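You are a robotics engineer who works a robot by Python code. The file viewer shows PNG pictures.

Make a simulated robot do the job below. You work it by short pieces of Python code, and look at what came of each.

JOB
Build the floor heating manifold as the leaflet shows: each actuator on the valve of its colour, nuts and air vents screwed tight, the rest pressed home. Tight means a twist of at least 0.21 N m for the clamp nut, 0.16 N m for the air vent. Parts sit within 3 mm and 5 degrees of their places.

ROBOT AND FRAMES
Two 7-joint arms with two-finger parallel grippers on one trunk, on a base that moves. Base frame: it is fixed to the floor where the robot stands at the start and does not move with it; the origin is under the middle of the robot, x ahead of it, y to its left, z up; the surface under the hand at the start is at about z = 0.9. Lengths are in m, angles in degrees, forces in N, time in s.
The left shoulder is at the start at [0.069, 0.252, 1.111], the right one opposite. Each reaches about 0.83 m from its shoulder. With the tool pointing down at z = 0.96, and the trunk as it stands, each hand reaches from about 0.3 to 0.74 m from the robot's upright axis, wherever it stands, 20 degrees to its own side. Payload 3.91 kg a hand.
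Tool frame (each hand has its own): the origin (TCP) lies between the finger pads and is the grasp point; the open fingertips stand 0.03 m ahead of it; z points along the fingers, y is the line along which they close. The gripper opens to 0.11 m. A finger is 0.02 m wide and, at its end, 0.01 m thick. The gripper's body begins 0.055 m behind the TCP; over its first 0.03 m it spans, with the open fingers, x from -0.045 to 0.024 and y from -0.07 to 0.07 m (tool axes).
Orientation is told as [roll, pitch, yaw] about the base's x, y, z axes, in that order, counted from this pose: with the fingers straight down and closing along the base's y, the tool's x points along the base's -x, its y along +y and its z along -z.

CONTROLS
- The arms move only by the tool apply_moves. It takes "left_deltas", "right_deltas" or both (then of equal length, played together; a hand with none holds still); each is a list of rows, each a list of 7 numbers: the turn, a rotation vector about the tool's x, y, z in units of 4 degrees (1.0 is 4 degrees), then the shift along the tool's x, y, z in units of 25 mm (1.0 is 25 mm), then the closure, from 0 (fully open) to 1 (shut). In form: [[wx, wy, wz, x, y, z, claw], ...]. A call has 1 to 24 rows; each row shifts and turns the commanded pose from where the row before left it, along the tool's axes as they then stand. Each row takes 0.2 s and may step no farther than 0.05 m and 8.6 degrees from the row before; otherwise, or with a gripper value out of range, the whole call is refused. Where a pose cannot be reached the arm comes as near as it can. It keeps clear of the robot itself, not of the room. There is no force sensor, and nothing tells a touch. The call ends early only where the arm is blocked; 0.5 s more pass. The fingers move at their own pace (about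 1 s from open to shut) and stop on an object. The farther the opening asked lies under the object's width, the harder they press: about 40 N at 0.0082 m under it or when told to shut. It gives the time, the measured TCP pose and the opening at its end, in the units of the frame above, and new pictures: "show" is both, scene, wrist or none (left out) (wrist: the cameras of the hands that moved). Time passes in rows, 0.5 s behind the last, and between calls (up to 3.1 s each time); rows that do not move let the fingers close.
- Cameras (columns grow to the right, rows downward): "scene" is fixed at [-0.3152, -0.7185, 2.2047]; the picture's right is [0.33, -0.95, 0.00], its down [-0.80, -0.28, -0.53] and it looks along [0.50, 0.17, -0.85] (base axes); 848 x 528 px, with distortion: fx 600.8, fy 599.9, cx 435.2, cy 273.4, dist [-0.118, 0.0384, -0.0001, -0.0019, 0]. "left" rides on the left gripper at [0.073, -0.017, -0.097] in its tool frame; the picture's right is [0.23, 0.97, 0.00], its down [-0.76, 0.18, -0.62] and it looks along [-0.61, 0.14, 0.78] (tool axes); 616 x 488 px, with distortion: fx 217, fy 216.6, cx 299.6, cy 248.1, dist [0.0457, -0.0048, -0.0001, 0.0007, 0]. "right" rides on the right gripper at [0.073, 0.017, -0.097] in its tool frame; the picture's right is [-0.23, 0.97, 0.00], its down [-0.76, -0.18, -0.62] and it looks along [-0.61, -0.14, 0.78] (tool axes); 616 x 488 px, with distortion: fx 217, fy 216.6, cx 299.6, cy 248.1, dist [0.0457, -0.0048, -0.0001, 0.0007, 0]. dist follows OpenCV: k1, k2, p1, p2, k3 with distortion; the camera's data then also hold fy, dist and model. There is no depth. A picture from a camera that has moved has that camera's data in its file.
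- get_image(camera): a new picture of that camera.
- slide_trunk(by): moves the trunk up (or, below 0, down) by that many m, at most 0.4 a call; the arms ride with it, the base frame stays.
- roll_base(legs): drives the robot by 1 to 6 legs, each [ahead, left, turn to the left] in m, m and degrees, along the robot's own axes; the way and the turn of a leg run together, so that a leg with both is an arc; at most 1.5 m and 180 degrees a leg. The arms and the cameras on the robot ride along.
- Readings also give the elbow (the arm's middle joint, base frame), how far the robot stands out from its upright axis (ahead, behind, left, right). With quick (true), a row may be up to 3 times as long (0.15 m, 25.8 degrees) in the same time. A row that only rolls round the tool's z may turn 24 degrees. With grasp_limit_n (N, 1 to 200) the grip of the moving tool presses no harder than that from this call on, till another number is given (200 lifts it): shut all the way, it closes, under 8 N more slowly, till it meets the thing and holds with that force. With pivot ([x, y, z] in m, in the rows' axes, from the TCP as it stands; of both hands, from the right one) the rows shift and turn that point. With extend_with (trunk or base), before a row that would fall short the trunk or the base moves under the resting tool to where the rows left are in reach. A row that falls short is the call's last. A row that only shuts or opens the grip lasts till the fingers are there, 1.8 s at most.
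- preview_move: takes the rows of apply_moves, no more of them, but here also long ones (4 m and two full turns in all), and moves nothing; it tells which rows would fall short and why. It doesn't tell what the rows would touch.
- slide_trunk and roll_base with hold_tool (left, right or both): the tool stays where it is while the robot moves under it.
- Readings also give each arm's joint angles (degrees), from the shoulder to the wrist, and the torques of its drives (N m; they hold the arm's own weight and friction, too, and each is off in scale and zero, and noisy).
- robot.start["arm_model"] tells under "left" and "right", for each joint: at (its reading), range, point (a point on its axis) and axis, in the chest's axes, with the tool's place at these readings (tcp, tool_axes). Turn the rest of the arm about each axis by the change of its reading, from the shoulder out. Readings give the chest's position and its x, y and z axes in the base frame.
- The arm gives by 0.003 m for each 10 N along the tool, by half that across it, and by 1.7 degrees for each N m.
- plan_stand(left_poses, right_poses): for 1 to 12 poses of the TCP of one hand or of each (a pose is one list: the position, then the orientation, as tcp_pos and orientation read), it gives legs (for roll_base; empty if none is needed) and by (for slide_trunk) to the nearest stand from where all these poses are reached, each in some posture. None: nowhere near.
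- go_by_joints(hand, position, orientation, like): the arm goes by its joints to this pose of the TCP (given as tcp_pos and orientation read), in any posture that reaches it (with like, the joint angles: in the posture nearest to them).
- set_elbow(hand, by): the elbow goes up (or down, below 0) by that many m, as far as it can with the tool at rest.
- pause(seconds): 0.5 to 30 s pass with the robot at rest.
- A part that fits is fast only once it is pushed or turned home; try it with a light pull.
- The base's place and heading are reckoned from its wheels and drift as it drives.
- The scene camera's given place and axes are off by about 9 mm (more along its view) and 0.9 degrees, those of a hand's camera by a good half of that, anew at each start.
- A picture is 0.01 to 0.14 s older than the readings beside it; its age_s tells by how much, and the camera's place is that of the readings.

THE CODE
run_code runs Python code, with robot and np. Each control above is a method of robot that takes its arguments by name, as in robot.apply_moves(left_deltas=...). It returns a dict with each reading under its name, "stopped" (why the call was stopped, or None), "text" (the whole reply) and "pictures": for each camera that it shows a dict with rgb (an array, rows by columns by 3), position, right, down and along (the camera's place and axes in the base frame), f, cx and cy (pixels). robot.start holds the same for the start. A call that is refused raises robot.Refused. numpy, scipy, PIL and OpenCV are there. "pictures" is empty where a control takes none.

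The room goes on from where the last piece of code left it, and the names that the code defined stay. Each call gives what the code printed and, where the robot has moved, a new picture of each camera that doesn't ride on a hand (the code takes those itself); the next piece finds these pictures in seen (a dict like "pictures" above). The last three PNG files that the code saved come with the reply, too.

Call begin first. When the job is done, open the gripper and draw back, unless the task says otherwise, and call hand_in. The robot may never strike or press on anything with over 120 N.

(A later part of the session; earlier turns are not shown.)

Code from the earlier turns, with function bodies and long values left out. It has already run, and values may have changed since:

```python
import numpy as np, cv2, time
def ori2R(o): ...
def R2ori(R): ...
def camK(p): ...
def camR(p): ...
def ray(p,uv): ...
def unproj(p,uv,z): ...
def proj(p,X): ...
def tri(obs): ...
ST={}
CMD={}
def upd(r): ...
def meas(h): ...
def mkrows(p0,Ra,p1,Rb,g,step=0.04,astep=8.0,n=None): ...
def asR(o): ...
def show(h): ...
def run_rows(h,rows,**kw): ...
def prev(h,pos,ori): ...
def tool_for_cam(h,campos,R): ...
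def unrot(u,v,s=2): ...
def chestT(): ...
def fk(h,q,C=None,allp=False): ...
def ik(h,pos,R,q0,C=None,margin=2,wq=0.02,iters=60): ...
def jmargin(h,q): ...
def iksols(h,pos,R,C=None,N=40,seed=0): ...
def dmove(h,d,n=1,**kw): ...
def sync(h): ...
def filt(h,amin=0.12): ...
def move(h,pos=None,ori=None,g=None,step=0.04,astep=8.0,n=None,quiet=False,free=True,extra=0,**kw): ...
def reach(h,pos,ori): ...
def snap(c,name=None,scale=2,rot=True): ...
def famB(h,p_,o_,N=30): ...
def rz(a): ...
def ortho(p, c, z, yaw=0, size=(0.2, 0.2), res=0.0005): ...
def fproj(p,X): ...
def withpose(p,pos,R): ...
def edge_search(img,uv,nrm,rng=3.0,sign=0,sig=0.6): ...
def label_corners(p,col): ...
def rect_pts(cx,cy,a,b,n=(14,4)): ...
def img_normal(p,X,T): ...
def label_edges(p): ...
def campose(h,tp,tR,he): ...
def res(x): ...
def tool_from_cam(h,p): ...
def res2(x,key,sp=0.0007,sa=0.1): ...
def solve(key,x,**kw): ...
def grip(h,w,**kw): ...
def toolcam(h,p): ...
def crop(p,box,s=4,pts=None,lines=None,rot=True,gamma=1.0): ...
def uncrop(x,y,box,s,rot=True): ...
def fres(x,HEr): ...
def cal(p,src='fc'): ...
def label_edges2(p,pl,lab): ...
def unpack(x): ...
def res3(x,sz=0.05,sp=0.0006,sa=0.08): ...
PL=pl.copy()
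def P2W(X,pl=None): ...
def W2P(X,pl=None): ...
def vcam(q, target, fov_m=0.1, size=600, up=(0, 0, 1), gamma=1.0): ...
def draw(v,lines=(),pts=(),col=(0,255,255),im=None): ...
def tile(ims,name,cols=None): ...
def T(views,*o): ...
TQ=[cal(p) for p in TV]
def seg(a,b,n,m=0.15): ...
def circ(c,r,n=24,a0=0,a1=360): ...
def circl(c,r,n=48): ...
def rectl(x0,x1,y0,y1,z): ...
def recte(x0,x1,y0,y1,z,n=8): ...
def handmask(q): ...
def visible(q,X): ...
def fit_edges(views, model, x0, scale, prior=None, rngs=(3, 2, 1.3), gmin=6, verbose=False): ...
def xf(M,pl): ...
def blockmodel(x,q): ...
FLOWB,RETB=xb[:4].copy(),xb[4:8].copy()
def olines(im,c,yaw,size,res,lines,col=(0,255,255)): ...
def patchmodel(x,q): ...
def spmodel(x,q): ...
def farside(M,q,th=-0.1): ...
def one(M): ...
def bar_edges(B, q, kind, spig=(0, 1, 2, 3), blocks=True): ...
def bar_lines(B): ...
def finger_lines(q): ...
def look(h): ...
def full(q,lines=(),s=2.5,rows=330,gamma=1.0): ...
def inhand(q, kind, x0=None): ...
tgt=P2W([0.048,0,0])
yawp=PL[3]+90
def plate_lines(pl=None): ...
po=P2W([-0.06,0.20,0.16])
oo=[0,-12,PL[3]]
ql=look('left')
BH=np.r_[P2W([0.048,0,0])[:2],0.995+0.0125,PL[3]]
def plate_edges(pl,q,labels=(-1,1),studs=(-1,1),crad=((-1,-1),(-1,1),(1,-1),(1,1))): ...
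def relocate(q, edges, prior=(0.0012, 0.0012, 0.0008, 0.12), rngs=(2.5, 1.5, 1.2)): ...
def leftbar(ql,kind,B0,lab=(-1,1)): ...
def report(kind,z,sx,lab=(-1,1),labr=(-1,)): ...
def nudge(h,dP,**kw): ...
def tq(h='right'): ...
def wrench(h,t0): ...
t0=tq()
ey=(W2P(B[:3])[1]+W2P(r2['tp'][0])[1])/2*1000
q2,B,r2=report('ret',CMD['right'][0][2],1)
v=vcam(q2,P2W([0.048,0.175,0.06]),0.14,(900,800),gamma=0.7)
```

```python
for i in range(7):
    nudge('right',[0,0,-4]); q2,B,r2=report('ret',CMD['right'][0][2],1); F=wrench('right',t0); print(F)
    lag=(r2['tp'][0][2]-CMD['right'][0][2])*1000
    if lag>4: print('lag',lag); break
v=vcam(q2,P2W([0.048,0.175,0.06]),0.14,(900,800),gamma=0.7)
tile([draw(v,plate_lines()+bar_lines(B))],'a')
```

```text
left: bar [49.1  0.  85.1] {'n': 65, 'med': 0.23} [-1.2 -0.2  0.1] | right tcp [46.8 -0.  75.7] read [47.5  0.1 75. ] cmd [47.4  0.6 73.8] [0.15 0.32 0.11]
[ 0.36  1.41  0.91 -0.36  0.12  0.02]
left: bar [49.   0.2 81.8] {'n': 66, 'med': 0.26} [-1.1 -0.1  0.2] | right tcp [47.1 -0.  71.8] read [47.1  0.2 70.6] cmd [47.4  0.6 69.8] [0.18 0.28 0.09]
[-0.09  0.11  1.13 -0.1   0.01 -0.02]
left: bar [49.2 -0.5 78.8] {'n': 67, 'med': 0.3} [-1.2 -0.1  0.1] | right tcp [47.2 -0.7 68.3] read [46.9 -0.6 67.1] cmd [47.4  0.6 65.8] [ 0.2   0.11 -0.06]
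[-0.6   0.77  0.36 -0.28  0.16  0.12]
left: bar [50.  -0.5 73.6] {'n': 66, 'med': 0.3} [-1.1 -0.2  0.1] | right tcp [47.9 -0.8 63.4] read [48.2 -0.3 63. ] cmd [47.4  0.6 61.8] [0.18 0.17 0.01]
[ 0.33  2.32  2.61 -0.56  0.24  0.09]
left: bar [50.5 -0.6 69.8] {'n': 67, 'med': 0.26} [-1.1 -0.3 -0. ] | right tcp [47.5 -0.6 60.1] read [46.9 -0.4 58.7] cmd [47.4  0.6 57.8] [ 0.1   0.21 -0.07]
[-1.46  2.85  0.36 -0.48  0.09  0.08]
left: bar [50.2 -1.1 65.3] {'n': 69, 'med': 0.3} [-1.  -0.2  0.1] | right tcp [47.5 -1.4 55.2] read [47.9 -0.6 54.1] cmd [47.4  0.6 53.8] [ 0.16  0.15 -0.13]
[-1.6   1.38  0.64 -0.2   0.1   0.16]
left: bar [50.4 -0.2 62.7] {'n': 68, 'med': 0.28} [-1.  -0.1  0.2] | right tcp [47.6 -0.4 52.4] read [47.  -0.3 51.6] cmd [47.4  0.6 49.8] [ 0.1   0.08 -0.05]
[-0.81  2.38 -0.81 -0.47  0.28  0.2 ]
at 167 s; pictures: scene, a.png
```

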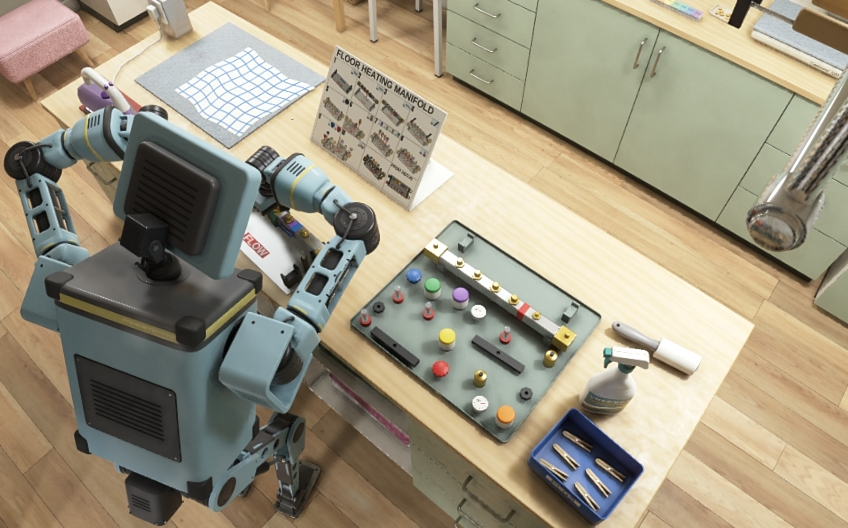

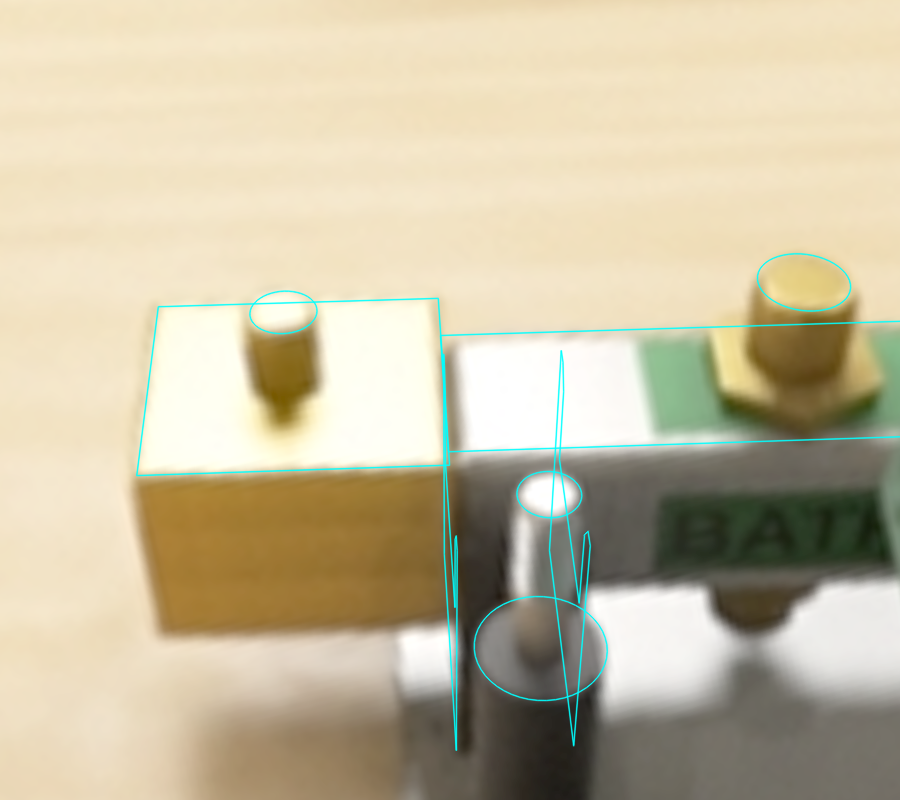

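```python
for i in range(3):
    nudge('right',[0,0,-2.5]); q2,B,r2=report('ret',0.9568,1); F=wrench('right',t0); print(F,tq(),ST['stopped'])
```

```text
left: bar [49.5 -0.3 63.3] {'n': 70, 'med': 0.29} [-1.2  0.   0.2] | right tcp [47.6 -0.4 52.3] read [47.  -0.4 50.6] cmd [47.4  0.6 47.3] [-0.01  0.08 -0.05]
[-5.21  0.88 -6.18 -0.49 -0.13 -0.01] [20.28 -0.26  8.64  0.97  0.74 -0.41  0.04] None
left: bar [49.8 -0.2 62.9] {'n': 68, 'med': 0.3} [-0.7 -0.   0.2] | right tcp [47.6 -0.4 52.3] read [47.  -0.4 49.8] cmd [47.4  0.6 44.8] [-0.01  0.08 -0.05]
[ -3.28  -0.61 -12.44  -0.14  -0.15   0.07] [17.54  0.9   6.81  0.63  0.38 -0.25 -0.04] None
left: bar [50.3 -0.3 62.8] {'n': 67, 'med': 0.27} [-1.1 -0.1  0.8] | right tcp [47.6 -0.4 52.3] read [47.  -0.4 48.9] cmd [47.4  0.6 42.3] [-0.01  0.08 -0.05]
[ -0.7    1.55 -18.76   0.07  -0.03   0.18] [14.62  0.51  5.56  0.35  0.17  0.44 -0.15] None
at 168 s; pictures: scene
```

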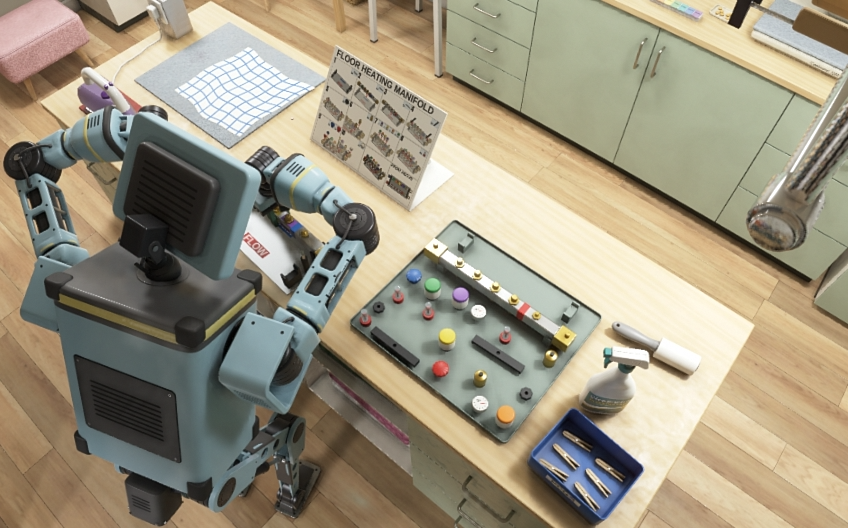

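```python
for d in (-4,7,4,2,2):
    nudge('right',[0,0,d]); q2,B,r2=report('ret',0.9568,1); F=wrench('right',t0); print(F,ST['stopped'])
```

```text
left: bar [49.2 -0.3 63.5] {'n': 69, 'med': 0.37} [-1.1  0.1  0.7] | right tcp [47.6  0.1 47.4] read [47.  -0.4 47.5] cmd [47.4  0.6 38.3] [-0.01  0.08 -0.05]
[ -1.13   3.74 -24.75  -0.42   0.12   0.12] None
left: bar [50.3 -0.3 62.8] {'n': 68, 'med': 0.29} [-0.6  0.1  0.4] | right tcp [47.5 -0.4 52.3] read [47.  -0.4 49.9] cmd [47.4  0.6 45.3] [-0.01  0.08 -0.05]
[ -2.65   3.89 -10.16  -0.59   0.15   0.07] None
left: bar [49.5 -0.2 63.3] {'n': 68, 'med': 0.35} [-0.7 -0.1  0.5] | right tcp [47.5 -0.4 52.3] read [47.  -0.4 51.3] cmd [47.4  0.6 49.3] [ 0.    0.08 -0.05]
[-1.59  0.42 -3.63 -0.18 -0.03  0.14] None
left: bar [50.1 -0.3 63.1] {'n': 69, 'med': 0.28} [-1.2 -0.3  0.3] | right tcp [48.2 -0.5 52.5] read [48.1 -0.  52.1] cmd [47.4  0.6 51.3] [0.25 0.1  0.08]
[ 0.29  2.54  0.38 -0.63  0.25  0.03] None
left: bar [50.4 -0.1 64.7] {'n': 68, 'med': 0.24} [-1.5 -0.2  0.2] | right tcp [48.5 -0.3 54.4] read [47.8 -0.3 54. ] cmd [47.4  0.6 53.3] [ 0.21  0.24 -0.01]
[ 0.35  2.1   1.54 -0.48  0.12  0.08] None
at 171 s; pictures: scene
```

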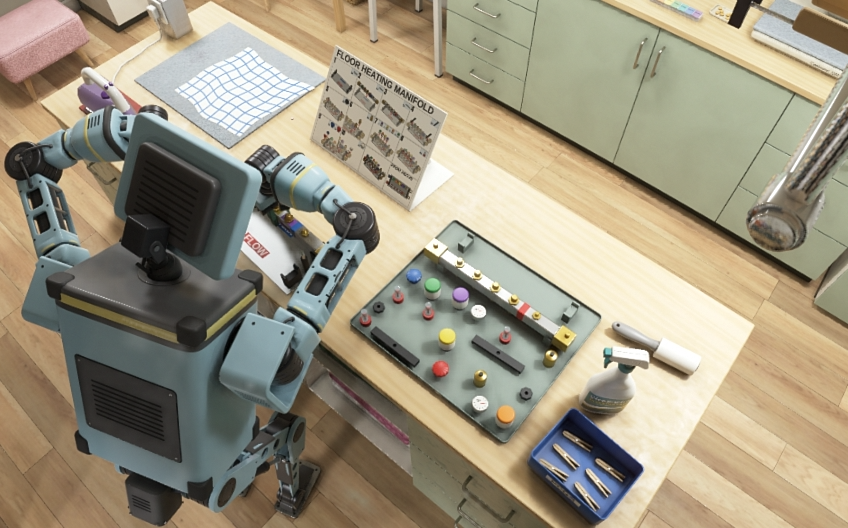

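```python
nudge('right',[0,0,-5]); print(wrench('right',t0))
nudge('right',[0,0,1.5])
print(grip('right',0.06))
move('right',CMD['right'][0]+[0,0,0.1],step=0.025)
q2,B,info=leftbar(look('left'),'ret',np.r_[P2W([0.048,0,0.065]),PL[3]]); print(W2P(B[:3])*1000,info)
move('left',po+[-0.08,0.17,0.06],[0,0,0])
move('right',[0.47,-0.3,1.08],[0,0,66])
move('right',[*FLOWB[:2],1.06],[0,0,FLOWB[3]+90])
move('right',[*FLOWB[:2],1.005],step=0.02,extra=3)
q=look('right')
x,info=fit_edges([q],lambda x,q:bar_edges(x,q,'flow'),FLOWB,[1e-3]*3+[0.2],prior=[2e-3,2e-3,1e-3,0.3]); print(x-FLOWB,info,q['tp'][0])
tile([full(q,bar_lines(FLOWB),1.5)],'a')
```

```text
[ 0.29  2.28 -3.27 -0.58  0.22  0.12]
0.0599
right tgt [ 0.5052 -0.0102  1.0541] [ 0.   0.1 64.7] err [-0.  -2.3  2.8] [-0.   0.1  0. ] w 0.0599 q [ 133   12  -85   84  103 -100    8]
[50.189  -0.4219 62.8567] {'n': 68, 'med': 0.3}
left tgt [0.4135 0.386  1.1243] [0. 0. 0.] err [ 1.  -3.2  0.2] [ 0.   0.2 -0.3] w 0.1099 q [ 156   69  -96  108  -68  112 -138]
right tgt [ 0.47 -0.3   1.08] [ 0.  0. 66.] err [ 0.  -2.2 -2.8] [ 0.3  0.3 -0.2] w 0.0599 q [ 138   57  -85  105  106 -107  -14]
right tgt [ 0.4594 -0.6316  1.06  ] [ 0.  0. 69.] err [-2.4  0.4  1.9] [-0.  -0.1  0.1] w 0.0599 q [ 133   76  -80   69   85 -112  -76]
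right tgt [ 0.4594 -0.6316  1.005 ] [-0. -0. 69.] err [-3.1  0.5  0.2] [-0.1 -0.   0.1] w 0.0599 q [ 125   79  -82   73   87 -104  -75]
[ 0.0001 -0.0005 -0.      0.0313] {'n': 67, 'med': 0.5} [ 0.4577 -0.6315  1.0055]
at 182 s; pictures: scene, a.png
```

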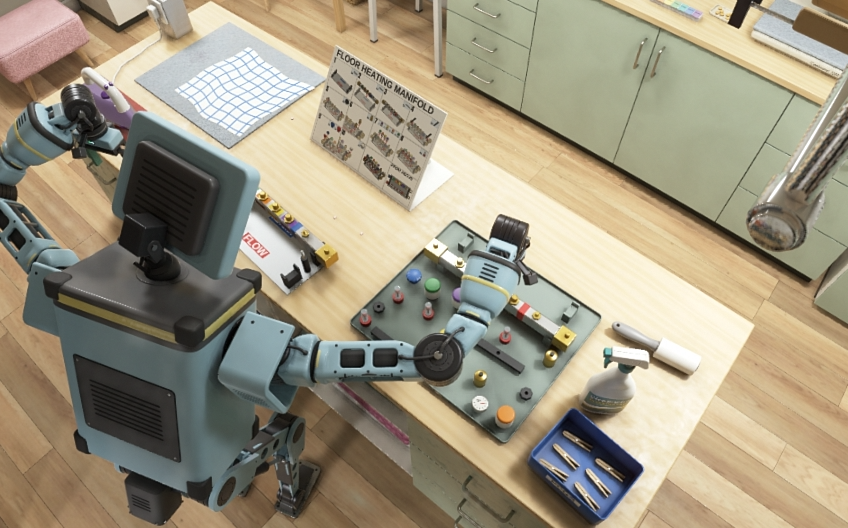

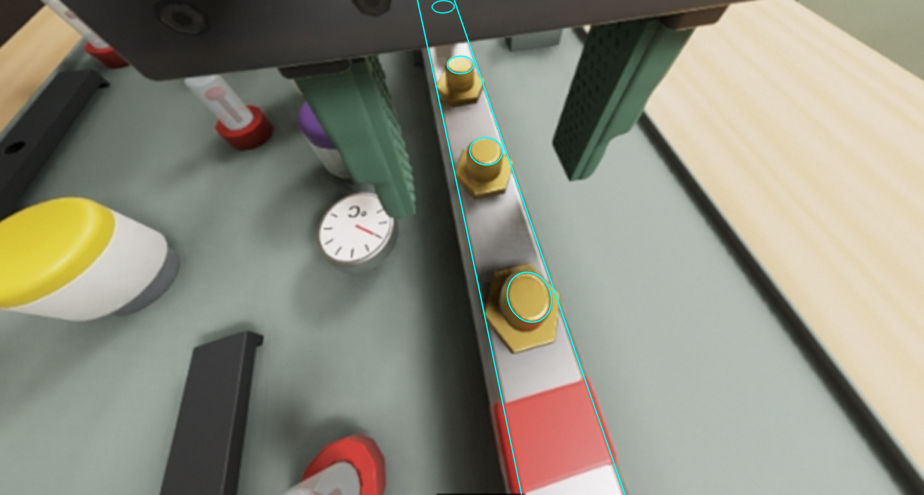

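```python
TQ.append(q)
def tv(i,x,y):  # pixel from the 3-column survey sheet
    return (TQ[i],(615-(x-616*(i%3)),329-(y-330*(i//3))))
obs=dict(
 blue=[(0,300,163),(3,50,529),(5,1589,432),(6,249,752)],
 green=[(0,354,150),(3,100,514),(4,856,451),(5,1608,467),(6,241,785)],
 purple=[(0,401,123),(1,1007,254),(2,1453,281),(4,911,424),(5,1660,535),(6,264,845)],
 yellow=[(0,499,215),(3,216,585),(4,971,503),(5,1557,634),(6,114,947)],
 orange=[(3,490,618),(4,1222,532)],
 th1=[(0,433,123),(1,1053,235),(2,1520,256),(4,950,427),(5,1690,615),(6,276,917)],
 th2=[(3,412,640),(4,1150,560)],
 red=[(0,568,297),(4,1024,578)],
 nutL=[(0,310,308),(4,775,598),(5,1503,444)],
 nutR=[(3,421,516),(4,1126,463)],
 vent1=[(3,353,581),(4,1093,512)],
 vent2=[(0,572,87),(2,1712,191),(3,387,434)],
 fmA=[(0,316,230),(4,788,523),(5,1543,433)],
 fmB=[(0,397,192),(3,114,567),(4,882,487),(5,1571,503),(6,187,819)],
 fmC=[(0,509,108),(1,1166,224),(2,1617,242),(3,307,455),(4,1015,411)],
 strapR=[(0,522,150),(1,1189,286),(2,1640,305),(3,323,499),(4,1031,451)],
 strapL=[(4,894,648),(5,1459,535),(6,84,851)])
TP={}
for k,o in obs.items():
    X,e=tri([tv(*a) for a in o]); TP[k]=X; print(k,X,max(np.abs(z).max() for z in e),(W2P(X,FLOWB)[:2]*1000).round(0))
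```

```text
blue [ 0.4507 -0.4135  0.9317] 3.2 [-86. 200.]
green [ 0.4226 -0.472   0.9559] 4.9 [-92. 136.]
purple [ 0.4185 -0.5466  0.9552] 2.6 [-69.  65.]
yellow [ 0.3005 -0.5491  0.9573] 6.9 [-178.   20.]
orange [ 0.1584 -0.7323  0.9518] 1.2 [-245. -202.]
th1 [ 0.4019 -0.5995  0.9308] 2.2 [-65.   9.]
th2 [ 0.1744 -0.673   0.9251] 2.7 [-251. -141.]
red [ 0.2279 -0.5579  0.9284] 0.9 [-242.  -14.]
nutL [ 0.3414 -0.3602  0.9216] 0.7 [-208.  211.]
nutR [ 0.2374 -0.7628  0.9208] 0.5 [-160. -202.]
vent1 [ 0.2326 -0.6513  0.949 ] 3.7 [-205. -100.]
vent2 [ 0.3362 -0.7983  0.9473] 4.2 [ -55. -200.]
fmA [ 0.3844 -0.3931  0.9549] 2.2 [-156.  196.]
fmB [ 0.364  -0.4807  0.958 ] 3.3 [-143.  107.]
fmC [ 0.3615 -0.6792  0.9566] 1.9 [-74. -80.]
strapR [ 0.3155 -0.6747  0.9188] 0.8 [-119.  -92.]
strapL [ 0.2548 -0.4346  0.9187] 0.8 [-262.  110.]
at 182 s; pictures: none, as the robot has not moved
```

```python
print(grip('right',0.048))
c0=FLOWB[:2]+np.array([0.0008,-0.0003])
move('right',[*c0,0.975],step=0.02,extra=1)
move('right',[*c0,0.950],step=0.015,extra=2)
print(grip('right',0.0))
q0=look('right')
move('right',[*c0,0.975],step=0.008,extra=1)
q1=look('right')
print(inhand(q0,'flow'),inhand(q1,'flow'))
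move('right',[*c0,1.06],step=0.02)
move('right',[0.45,-0.3,1.08],[0,0,66],step=0.025)
tgt=P2W([-0.048,0,0])
move('right',[*tgt[:2],1.08],[0,0,yawp],step=0.025,extra=2)
q=look('right'); print(inhand(q,'flow'))
RB=np.r_[P2W([0.048,-0.0003,0.065]),PL[3]]
tile([full(q1,[],1.5),full(q,plate_lines()+bar_lines(RB),1.5)],'a')
```

```text
0.0478
right tgt [ 0.4602 -0.6319  0.975 ] [-0.  0. 69.] err [-0.5 -1.5  0.1] [-0.1 -0.   0. ] w 0.0478 q [ 122   79  -82   74   88 -100  -75]
right tgt [ 0.4602 -0.6319  0.95  ] [-0.  0. 69.] err [-1.  -0.3  0.7] [-0.1 -0.   0.1] w 0.0478 q [118  80 -83  75  88 -96 -74]
0.032
right tgt [ 0.4602 -0.6319  0.975 ] [-0.  0. 69.] err [ 0.2 -0.9  1.1] [-0.2  0.   0.1] w 0.032 q [ 121   79  -81   74   87 -100  -74]
(array([ 0.001 , -0.0003,  0.0088,  0.1451, -0.3919]), {'n': 30, 'med': 0.36}) (array([ 0.0009, -0.0003,  0.0091,  0.2934, -0.1224]), {'n': 27, 'med': 0.36})
right tgt [ 0.4602 -0.6319  1.06  ] [-0.   0.1 69. ] err [-1.3  0.3  0.4] [-0.1  0.1  0.1] w 0.032 q [ 128   75  -75   69   83 -113  -76]
right tgt [ 0.45 -0.3   1.08] [ 0.  0. 66.] err [-2.6 -2.3  2.3] [-0.2  0.1 -0.1] w 0.032 q [ 136   59  -80  110  107 -109  -11]
right tgt [0.4188 0.0301 1.08  ] [ 0.   0.  64.7] err [0.4 1.  3.4] [ 0.3 -0.  -0.2] w 0.032 q [139   9 -84  95 111 -96  24]
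(array([ 0.0008, -0.0002,  0.0092,  0.297 , -0.6701]), {'n': 32, 'med': 0.61})
at 196 s; pictures: scene, a.png
```

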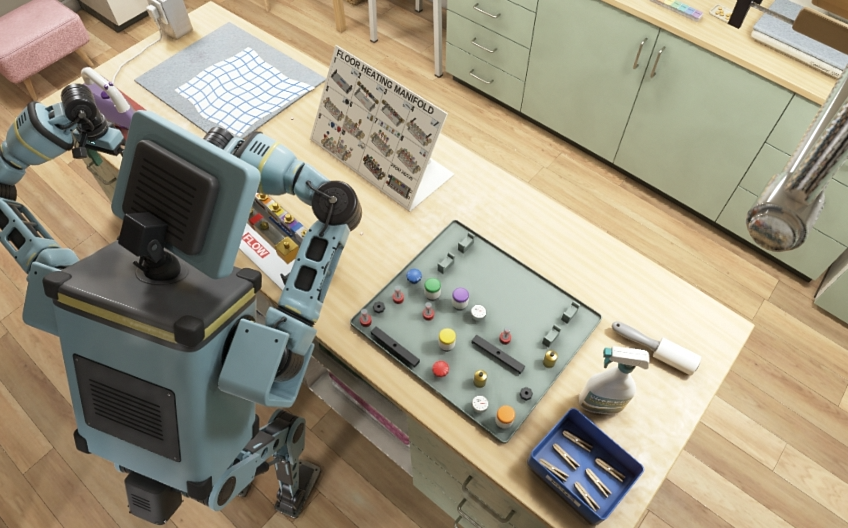

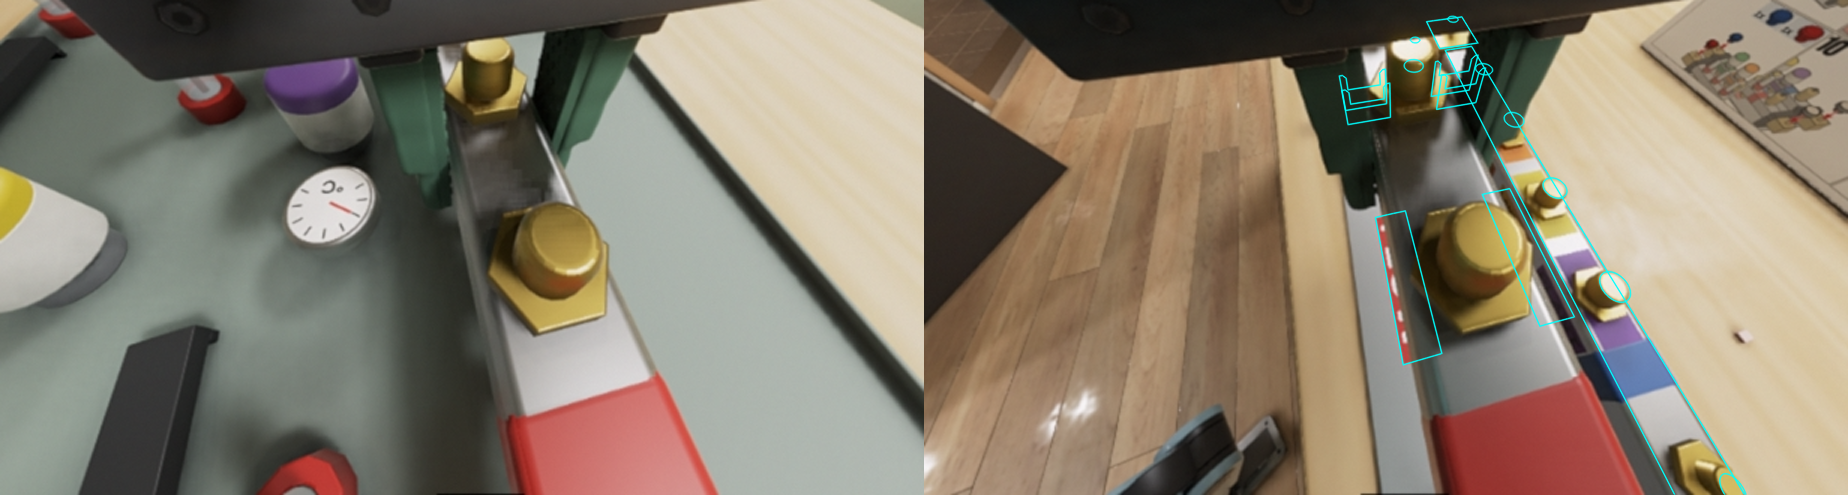

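```python
move('right',[*tgt[:2],0.995],step=0.02,extra=3)
po2=P2W([-0.13,0.20,0.17]); oo=[0,-8,PL[3]]
print(po2,reach('left',po2,oo))
move('left',po2,oo,extra=2)
def report(kind,z,sx,lab=(-1,1),dz=0.009):
    ql=look('left'); qr=look('right')
    BH=np.r_[P2W([sx*0.048,0,0])[:2],z+dz,PL[3]]
    q2,B,info=leftbar(ql,kind,BH,lab)
    r2=relocate(qr,lambda pl,q:bar_edges(np.r_[P2W([0.048,-0.0003,0.065],pl),pl[3]],q,'ret',spig=(3,),blocks=False)[:36])
    print('left: bar',(W2P(B[:3])*1000).round(1),info,q2['shift'].round(1),'| right tcp',(W2P(r2['tp'][0])*1000).round(1),r2['info']['n'],'read',(W2P(qr['tp'][0])*1000).round(1),'cmd',(W2P(CMD['right'][0])*1000).round(1),(R2ori(qr['tp'][1])-[0,0,PL[3]+90]).round(2))
    return q2,B,r2
q2,B,r2=report('flow',0.995,-1,lab=(-1,))
tile([full(q2,plate_lines()+bar_lines(B),2)],'a')
```

```text
right tgt [0.4188 0.0301 0.995 ] [ 0.  -0.  64.6] err [0.6 2.3 0.4] [ 0.2  0.  -0.1] w 0.032 q [133   9 -91 100 103 -89  26]
[0.4303 0.246  1.0743] (True, 'every row is in reach')
left tgt [0.4303 0.246  1.0743] [  0.   -8.  -25.3] err [ 0.7 -0.9  0.2] [ 0.  -0.   0.2] w 0.1099 q [ 147   57  -94  120  -72   93 -141]
left: bar [-47.4   3.4 100.5] {'n': 64, 'med': 0.36} [-0.9  1.4  1.4] | right tcp [-47.    2.3  90.2] 23 read [-48.4   1.3  91.2] cmd [-48.1   0.3  90.7] [ 0.08 -0.18 -0.18]
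at 199 s; pictures: scene, a.png
```

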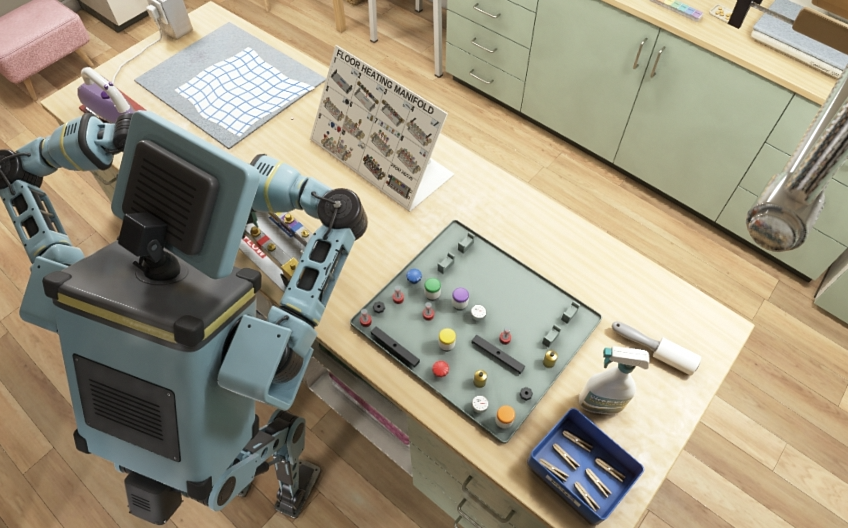

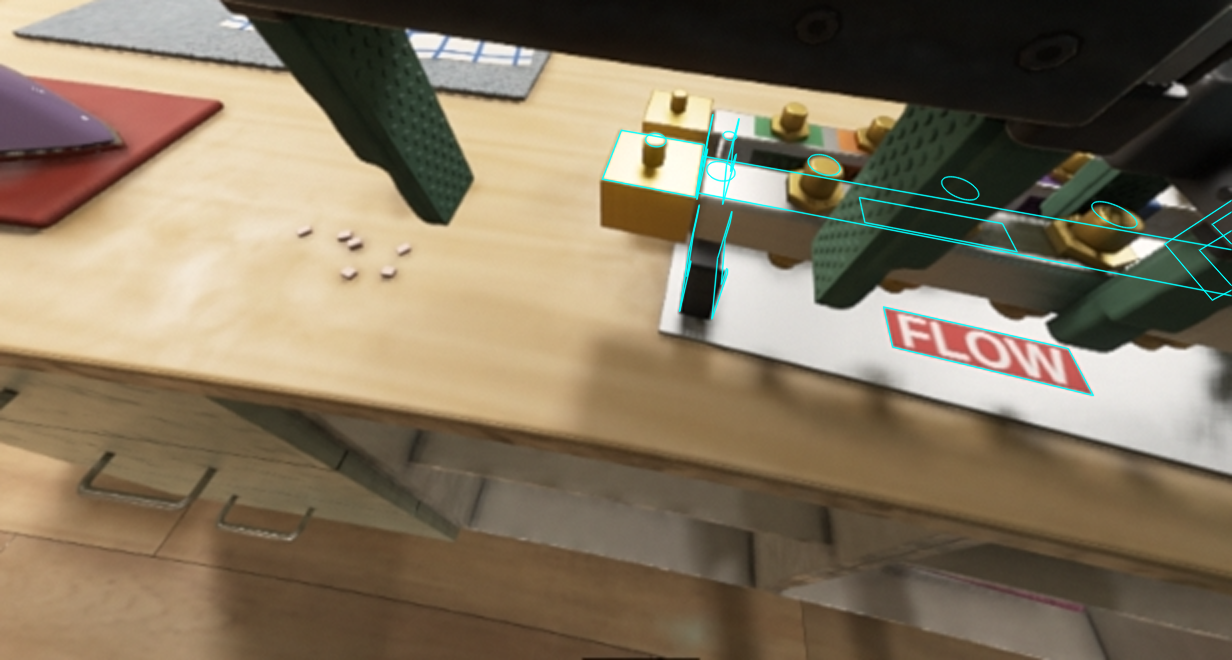

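```python
def leftref(pl,q):
    M=np.r_[recte(-0.061,-0.035,-0.0499,0.0499,0,10),seg((-0.0705,0.155,0),(-0.0705,0.155,0.03),8),seg((-0.0705,0.175,0),(-0.0705,0.175,0.03),8),seg((-0.0705,0.155,0),(-0.0705,0.175,0),6)]
    Rb=np.r_[P2W([0.048,-0.0003,0.065],pl),pl[3]]
    return np.r_[xf(M,pl),xf(np.r_[seg((-0.0195,0.2218,0),(0.0195,0.2218,0),8),seg((-0.0195,0.1761,0),(0.0195,0.1761,0),8),seg((0.0195,0.1761,0),(0.0195,0.2218,0),8)],Rb)]
def leftbar(ql,kind,B0,lab=None):
    q2=relocate(ql,leftref)
    def model(x,q):
        M=np.r_[recte(-0.0195,0.0195,0.1761,0.2218,0,8),seg((-0.0195,0.2218,0),(-0.0195,0.2218,-0.038),8),seg((-0.0195,0.1761,0),(-0.0195,0.1761,-0.038),8),seg((-0.0195,0.1761,-0.038),(-0.0195,0.2218,-0.038),8)]
        B=np.r_[x,PL[3]]
        return np.r_[one(xf(M,B)),bar_edges(B,q,kind,spig=(0,),blocks=False)[:(26 if kind=='ret' else 16)]]
    x,info=fit_edges([q2],model,B0[:3],[1e-3]*3,prior=[3e-3]*3,rngs=(3,2,1.3))
    return q2,np.r_[x,PL[3]],info
for i in range(3):
    q2,B,r2=report('flow',CMD['right'][0][2],-1)
    ey=W2P(B[:3])[1]*1000
    nudge('right',[0,-0.7*ey,-4 if i<2 else -2])
q2,B,r2=report('flow',CMD['right'][0][2],-1); t0=tq()
v=vcam(q2,P2W([-0.048,0.175,0.06]),0.14,(900,700),gamma=0.7)
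tile([v['rgb'],draw(v,plate_lines()+bar_lines(B))],'a')
```

```text
left: bar [-48.    2.9 100.4] {'n': 64, 'med': 0.36} [-1.4  0.9  0.9] | right tcp [-46.9   2.4  90.1] 23 read [-48.4   1.3  91.2] cmd [-48.1   0.3  90.7] [ 0.08 -0.18 -0.18]
left: bar [-46.5   1.3  96.6] {'n': 62, 'med': 0.37} [-0.7  0.9  0.7] | right tcp [-47.7   0.3  87.7] 14 read [-48.5  -0.7  86.7] cmd [-48.1  -1.7  86.7] [ 0.1  -0.22 -0.13]
left: bar [-46.4   0.2  91.9] {'n': 63, 'med': 0.33} [-1.3  1.1  0.7] | right tcp [-45.5  -0.3  82. ] 23 read [-48.   -1.2  83.3] cmd [-48.1  -2.7  82.7] [ 0.06 -0.26 -0.21]
left: bar [-45.7  -0.6  89.6] {'n': 62, 'med': 0.35} [-1.2  1.1  0.8] | right tcp [-45.4  -1.3  79.9] 23 read [-48.   -1.8  80.5] cmd [-48.1  -2.8  80.7] [ 0.11 -0.19 -0.14]
at 200 s; pictures: scene, a.png
```

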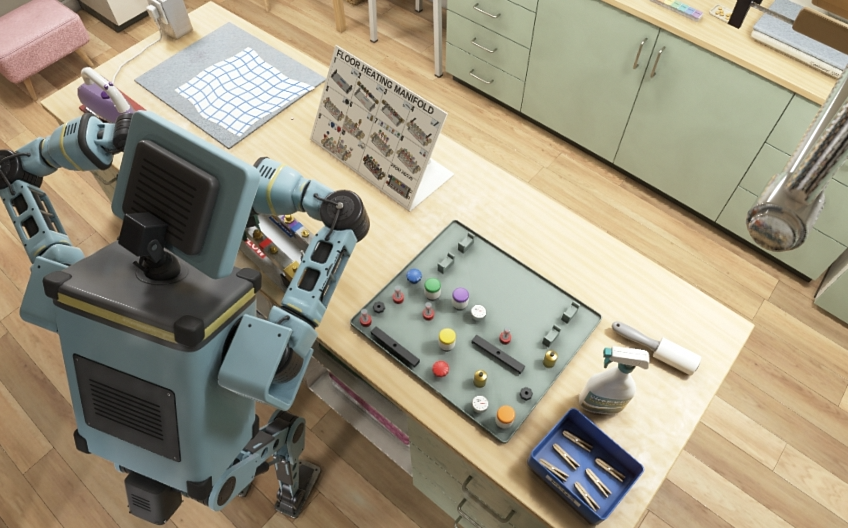

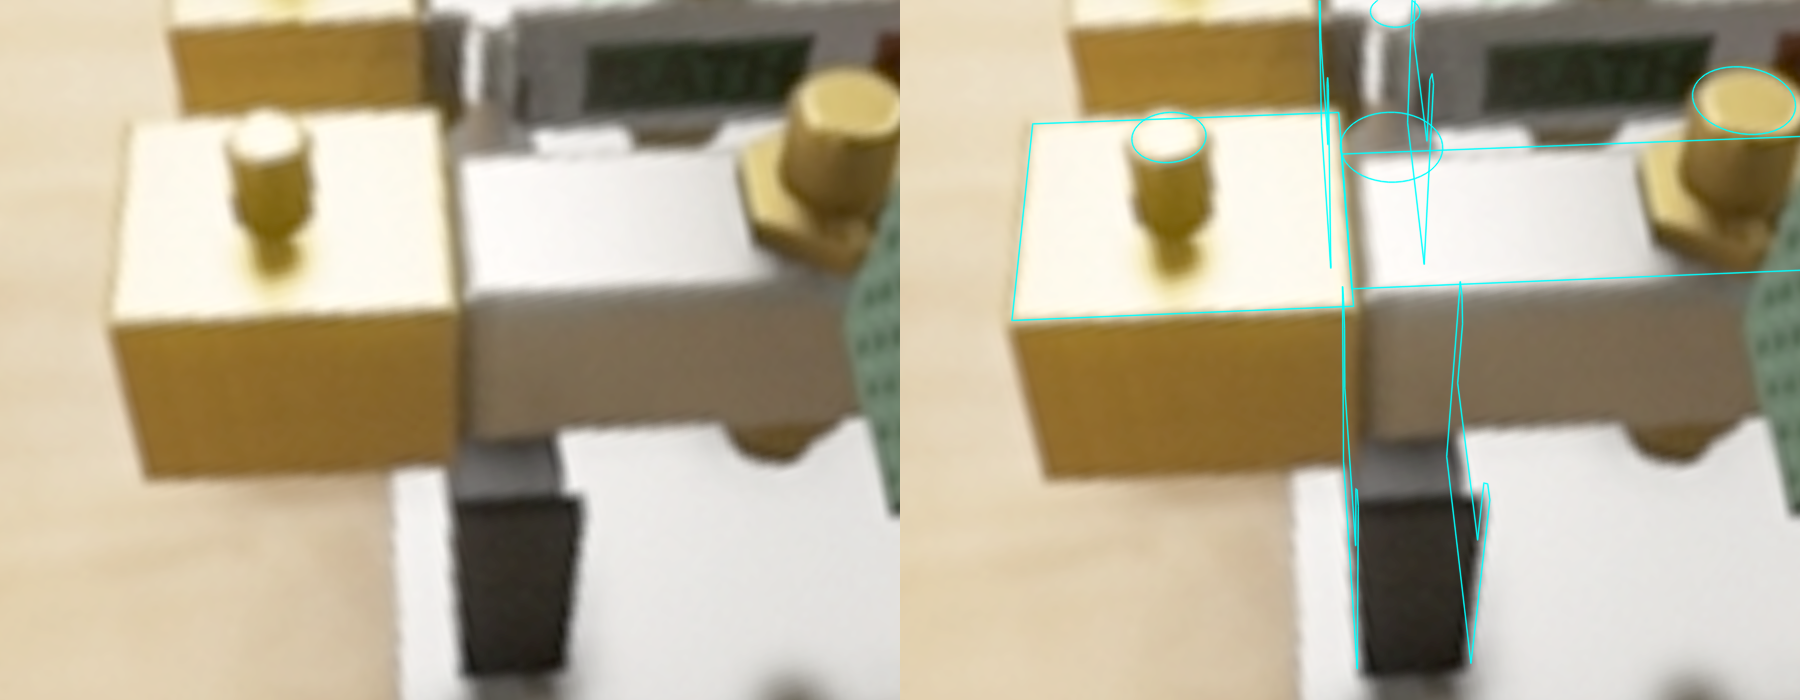

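```python
ey=-0.8
for i in range(9):
    nudge('right',[0,-0.6*ey,-4]); q2,B,r2=report('flow',max(CMD['right'][0][2],0.9593),-1); F=wrench('right',t0); print(F)
    ey=W2P(B[:3])[1]*1000 if i<3 else 0
    if F[2]<-14: break
v=vcam(q2,P2W([-0.048,0.175,0.06]),0.14,(900,700),gamma=0.7)
tile([draw(v,bar_lines(B))],'a')
```

```text
left: bar [-45.5  -0.5  85.8] {'n': 62, 'med': 0.33} [-1.   1.1  0.7] | right tcp [-45.   -1.1  76.1] 22 read [-47.6  -1.4  76.7] cmd [-48.1  -2.4  76.7] [ 0.13 -0.16 -0.16]
[ 0.32 -0.89  1.01  0.11  0.13 -0.01]
left: bar [-46.    0.2  81.4] {'n': 62, 'med': 0.36} [-1.1  1.1  0.7] | right tcp [-45.   -0.3  71.6] 14 read [-47.7  -0.8  72.3] cmd [-48.1  -2.1  72.7] [ 0.06 -0.21 -0.2 ]
[-0.97 -0.75  0.95  0.12 -0.08  0.04]
left: bar [-46.8  -0.3  78. ] {'n': 59, 'med': 0.38} [-1.6  1.   0.6] | right tcp [-46.4  -0.7  68.4] 10 read [-48.1  -1.3  68.7] cmd [-48.1  -2.2  68.7] [ 0.15 -0.1  -0.12]
[-0.62 -0.72  1.69  0.03  0.11 -0.03]
left: bar [-46.8   0.4  73.8] {'n': 61, 'med': 0.33} [-2.   1.1  0.5] | right tcp [-46.7  -0.5  65.9] 7 read [-47.7  -1.1  65.7] cmd [-48.1  -2.   64.7] [ 0.09 -0.17 -0.12]
[ 0.97 -3.77  0.37  0.31 -0.14 -0.01]
left: bar [-43.8   0.4  68.9] {'n': 61, 'med': 0.33} [ 0.2 -0.4  0.3] | right tcp [-47.5  -0.   60.6] 5 read [-47.4  -1.   60.4] cmd [-48.1  -2.   60.7] [ 0.18 -0.07 -0.05]
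[ 2.33 -1.27 -0.4   0.07 -0.08  0.03]
left: bar [-46.4   0.2  65.8] {'n': 62, 'med': 0.32} [-2.5  1.2  0.6] | right tcp [-47.5  -0.3  57.2] 5 read [-47.5  -0.9  57.1] cmd [-48.1  -2.   56.7] [ 0.26 -0.13 -0.08]
[ 3.7  -3.11 -0.51  0.01 -0.13  0.04]
left: bar [-47.1  -0.8  63.9] {'n': 62, 'med': 0.29} [-2.   1.   0.7] | right tcp [-47.9  -1.4  54.4] 5 read [-47.8  -1.8  54.3] cmd [-48.1  -2.   52.7] [ 0.15 -0.03 -0.07]
[ 2.97 -0.62 -2.46 -0.14 -0.07  0.01]
left: bar [-46.2  -0.8  63.7] {'n': 62, 'med': 0.32} [-1.3  0.7  0.4] | right tcp [-48.   -0.7  53. ] 5 read [-47.9  -1.8  52.9] cmd [-48.1  -2.   48.7] [-0.01 -0.03 -0.07]
[ 1.43 -1.66 -9.8   0.5  -0.29 -0.02]
left: bar [-46.3  -0.7  62.5] {'n': 62, 'med': 0.32} [-2.6  0.1  0.9] | right tcp [-48.   -0.7  51.7] 1 read [-47.9  -1.8  51.5] cmd [-48.1  -2.   44.7] [-0.02 -0.03 -0.07]
[  2.35  -0.25 -17.42   0.31  -0.36  -0.03]
at 206 s; pictures: scene, a.png
```

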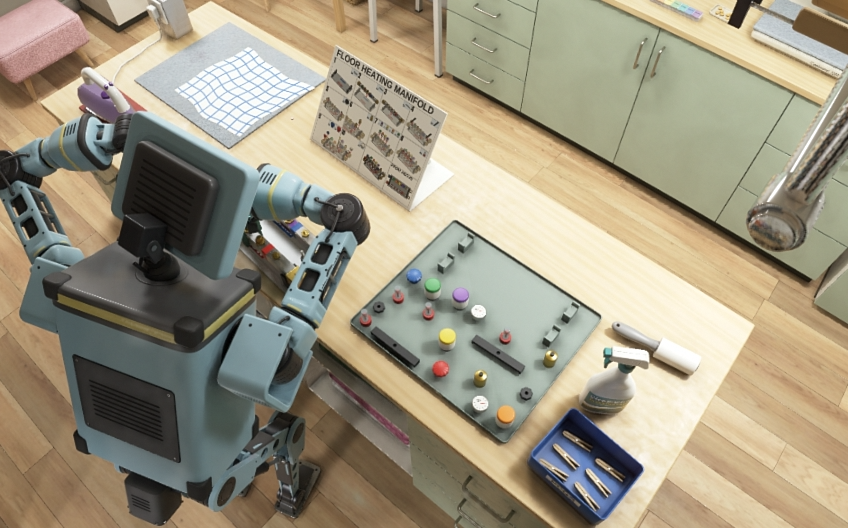

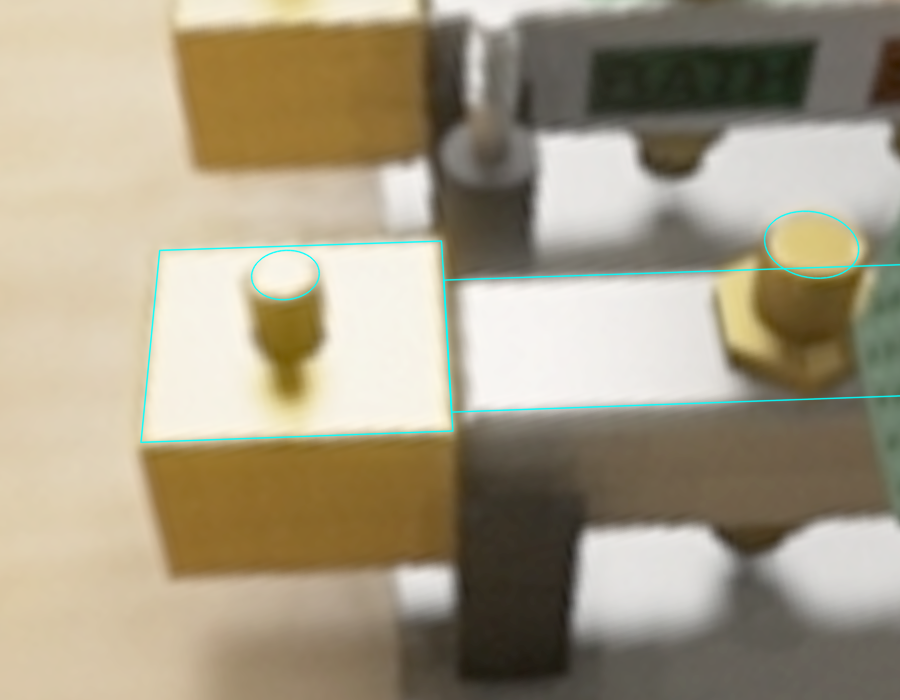

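```python
nudge('right',[0,0.8,8.5]); print(wrench('right',t0))
print(grip('right',0.055))
move('right',CMD['right'][0]+[0,0,0.09],step=0.025)
move('left',po+[-0.08,0.17,0.06],[0,0,0])
grip('right',0.11)
AQ=[]
for pP,yw in [([0,0.07,0.15],-25),([0.02,0.05,0.15],65),([0,-0.12,0.15],-25),([0.0,-0.12,0.15],65),([0,-0.1,0.15],155)]:
    p_=P2W(pP); ok,tx=reach('right',p_,[0,0,yw])
    if not ok: print('skip',tx[:150]); continue
    move('right',p_,[0,0,yw],extra=3); AQ.append(look('right'))
FB=np.r_[P2W([-0.048,-0.0005,0.065]),PL[3]]
def twobars(x,q): return np.r_[bar_edges(x[:4],q,'ret'),bar_edges(x[4:],q,'flow')]
x,info=fit_edges(AQ,twobars,np.r_[RB,FB],[1e-3,1e-3,1e-3,0.2]*2); print(info,W2P(x[:3])*1000,x[3]-PL[3],W2P(x[4:7])*1000,x[7]-PL[3])
x2,info=fit_edges(AQ,lambda pl,q:plate_edges(pl,q,labels=(-1,),crad=()),PL,[1e-3,1e-3,1e-3,0.2]); print(info,x2-PL)
tile([full(q,plate_lines()[:0]+bar_lines(x[:4])+bar_lines(x[4:]),1.5) for q in AQ[:4]],'a',2)
```

```text
[ 2.91 -1.04 -1.17  0.17  0.01  0.03]
0.0549
right tgt [0.4183 0.0291 1.0475] [ 0.  -0.1 64.6] err [2.  0.8 2.1] [ 0.1  0.1 -0. ] w 0.0549 q [137  10 -88  97 108 -93  24]
left tgt [0.4135 0.386  1.1243] [0. 0. 0.] err [-0.6  2.7  0.1] [0.  0.  0.4] w 0.1099 q [ 155   70  -96  108  -69  112 -138]
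right tgt [0.4921 0.0728 1.0543] [  0.   0. -25.] err [ 0.6 -0.2 -3.1] [ 0.1  0.  -0.2] w 0.1098 q [142  -2 -97  73 114 -89  98]
right tgt [0.5017 0.0462 1.0543] [ 0.  0. 65.] err [ 1.8  0.2 -0.4] [-0.1 -0.   0. ] w 0.1098 q [135   3 -89  75 105 -96   9]
right tgt [ 0.4108 -0.0989  1.0543] [  0.   0. -25.] err [ 1.9 -2.5  0.8] [ 0.1 -0.4  0.1] w 0.1098 q [148  31 -98 114 115 -87 106]
right tgt [ 0.4108 -0.0989  1.0543] [ 0.  0. 65.] err [ 1.5 -1.  -0.4] [ 0.  -0.1  0.2] w 0.1098 q [139  32 -87 114 110 -95  19]
right tgt [ 0.4194 -0.0808  1.0543] [  0.   0. 155.] err [ 0.1  0.6 -0.3] [ 0.   0.1 -0.1] w 0.1098 q [ 131   27  -78  111  106 -102  -68]
{'n': 954, 'med': 0.48} [47.7105 -0.2854 65.0882] 0.2611540467657605 [-48.2288  -0.6613  65.0447] 0.04944523814469903
{'n': 170, 'med': 0.35} [-0.0002  0.0004 -0.0008  0.0137]
at 226 s; pictures: scene, a.png
```

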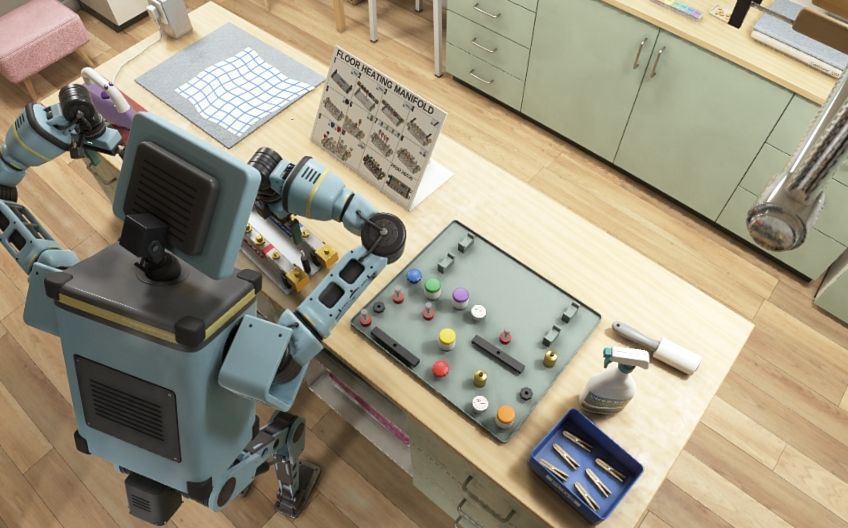

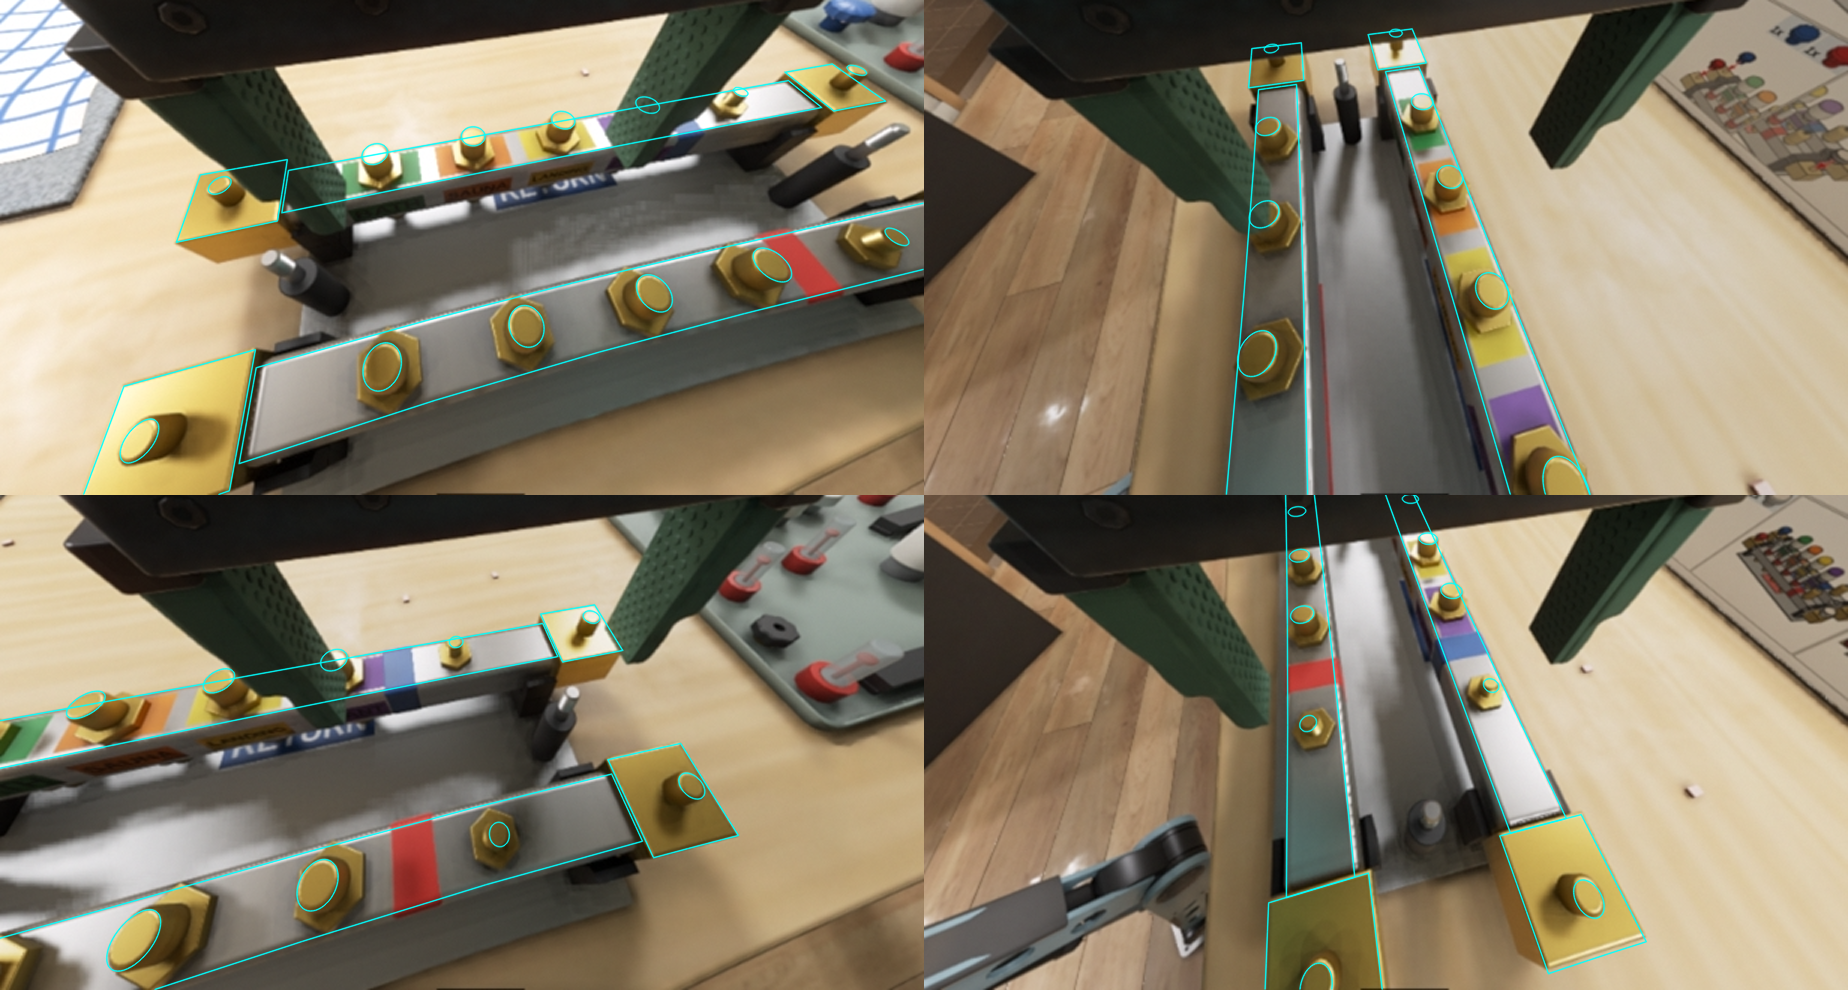

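```python
BARS={'ret':np.array([0.0477,-0.0003,0.065,0.15]),'flow':np.array([-0.0482,-0.0006,0.065,0.05])}
move('right',[0.42,-0.3,1.08],[0,0,40])
for p_,o_ in [([0.36,-0.67,1.02],[0,0,-20]),([0.32,-0.70,1.02],[0,0,70]),([0.26,-0.72,1.03],[0,0,20]),([0.33,-0.47,1.04],[0,0,-20]),([0.33,-0.40,1.04],[0,0,60])]:
    ok,tx=reach('right',p_,o_)
    if not ok: print('skip',p_,o_,tx[:200]); continue
    move('right',p_,o_,extra=3)
    TQ.append(look('right'))
print(len(TQ))
VA=[vcam(TQ[i],TP['strapR'],0.17,(900,500),gamma=0.55) for i in (3,4,12,13)]
tile([v['rgb'] for v in VA],'a',2)
```

```text
right tgt [ 0.42 -0.3   1.08] [ 0.  0. 40.] err [-0.5  0.7  0.8] [ 0.3 -0.  -0.3] w 0.1098 q [ 142   62  -86  116  110 -106   18]
right tgt [ 0.36 -0.67  1.02] [  0.   0. -20.] err [-0.7  2.4  0.8] [ 0.1 -0.1  0. ] w 0.1098 q [ 130   93  -81   83   87 -109   10]
right tgt [ 0.32 -0.7   1.02] [ 0.  0. 70.] err [-0.6 -0.8 -0.5] [-0.1 -0.2 -0.1] w 0.1098 q [ 125   98  -75   82   86 -110  -87]
right tgt [ 0.26 -0.72  1.03] [ 0.  0. 20.] err [-0.4 -0.4 -0.9] [ 0.  -0.3 -0.1] w 0.1098 q [ 113  107  -64   83   90 -109  -43]
right tgt [ 0.33 -0.47  1.04] [  0.   0. -20.] err [-0.1 -2.6  3.5] [-0.2 -0.2 -0.2] w 0.1098 q [  97   97  -45  122  105 -108   49]
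right tgt [ 0.33 -0.4   1.04] [ 0.  0. 60.] err [ 0.9 -0.4 -1.6] [0. 0. 0.] w 0.1098 q [  96   87  -40  130  107 -111  -14]
17
at 242 s; pictures: scene, a.png
```

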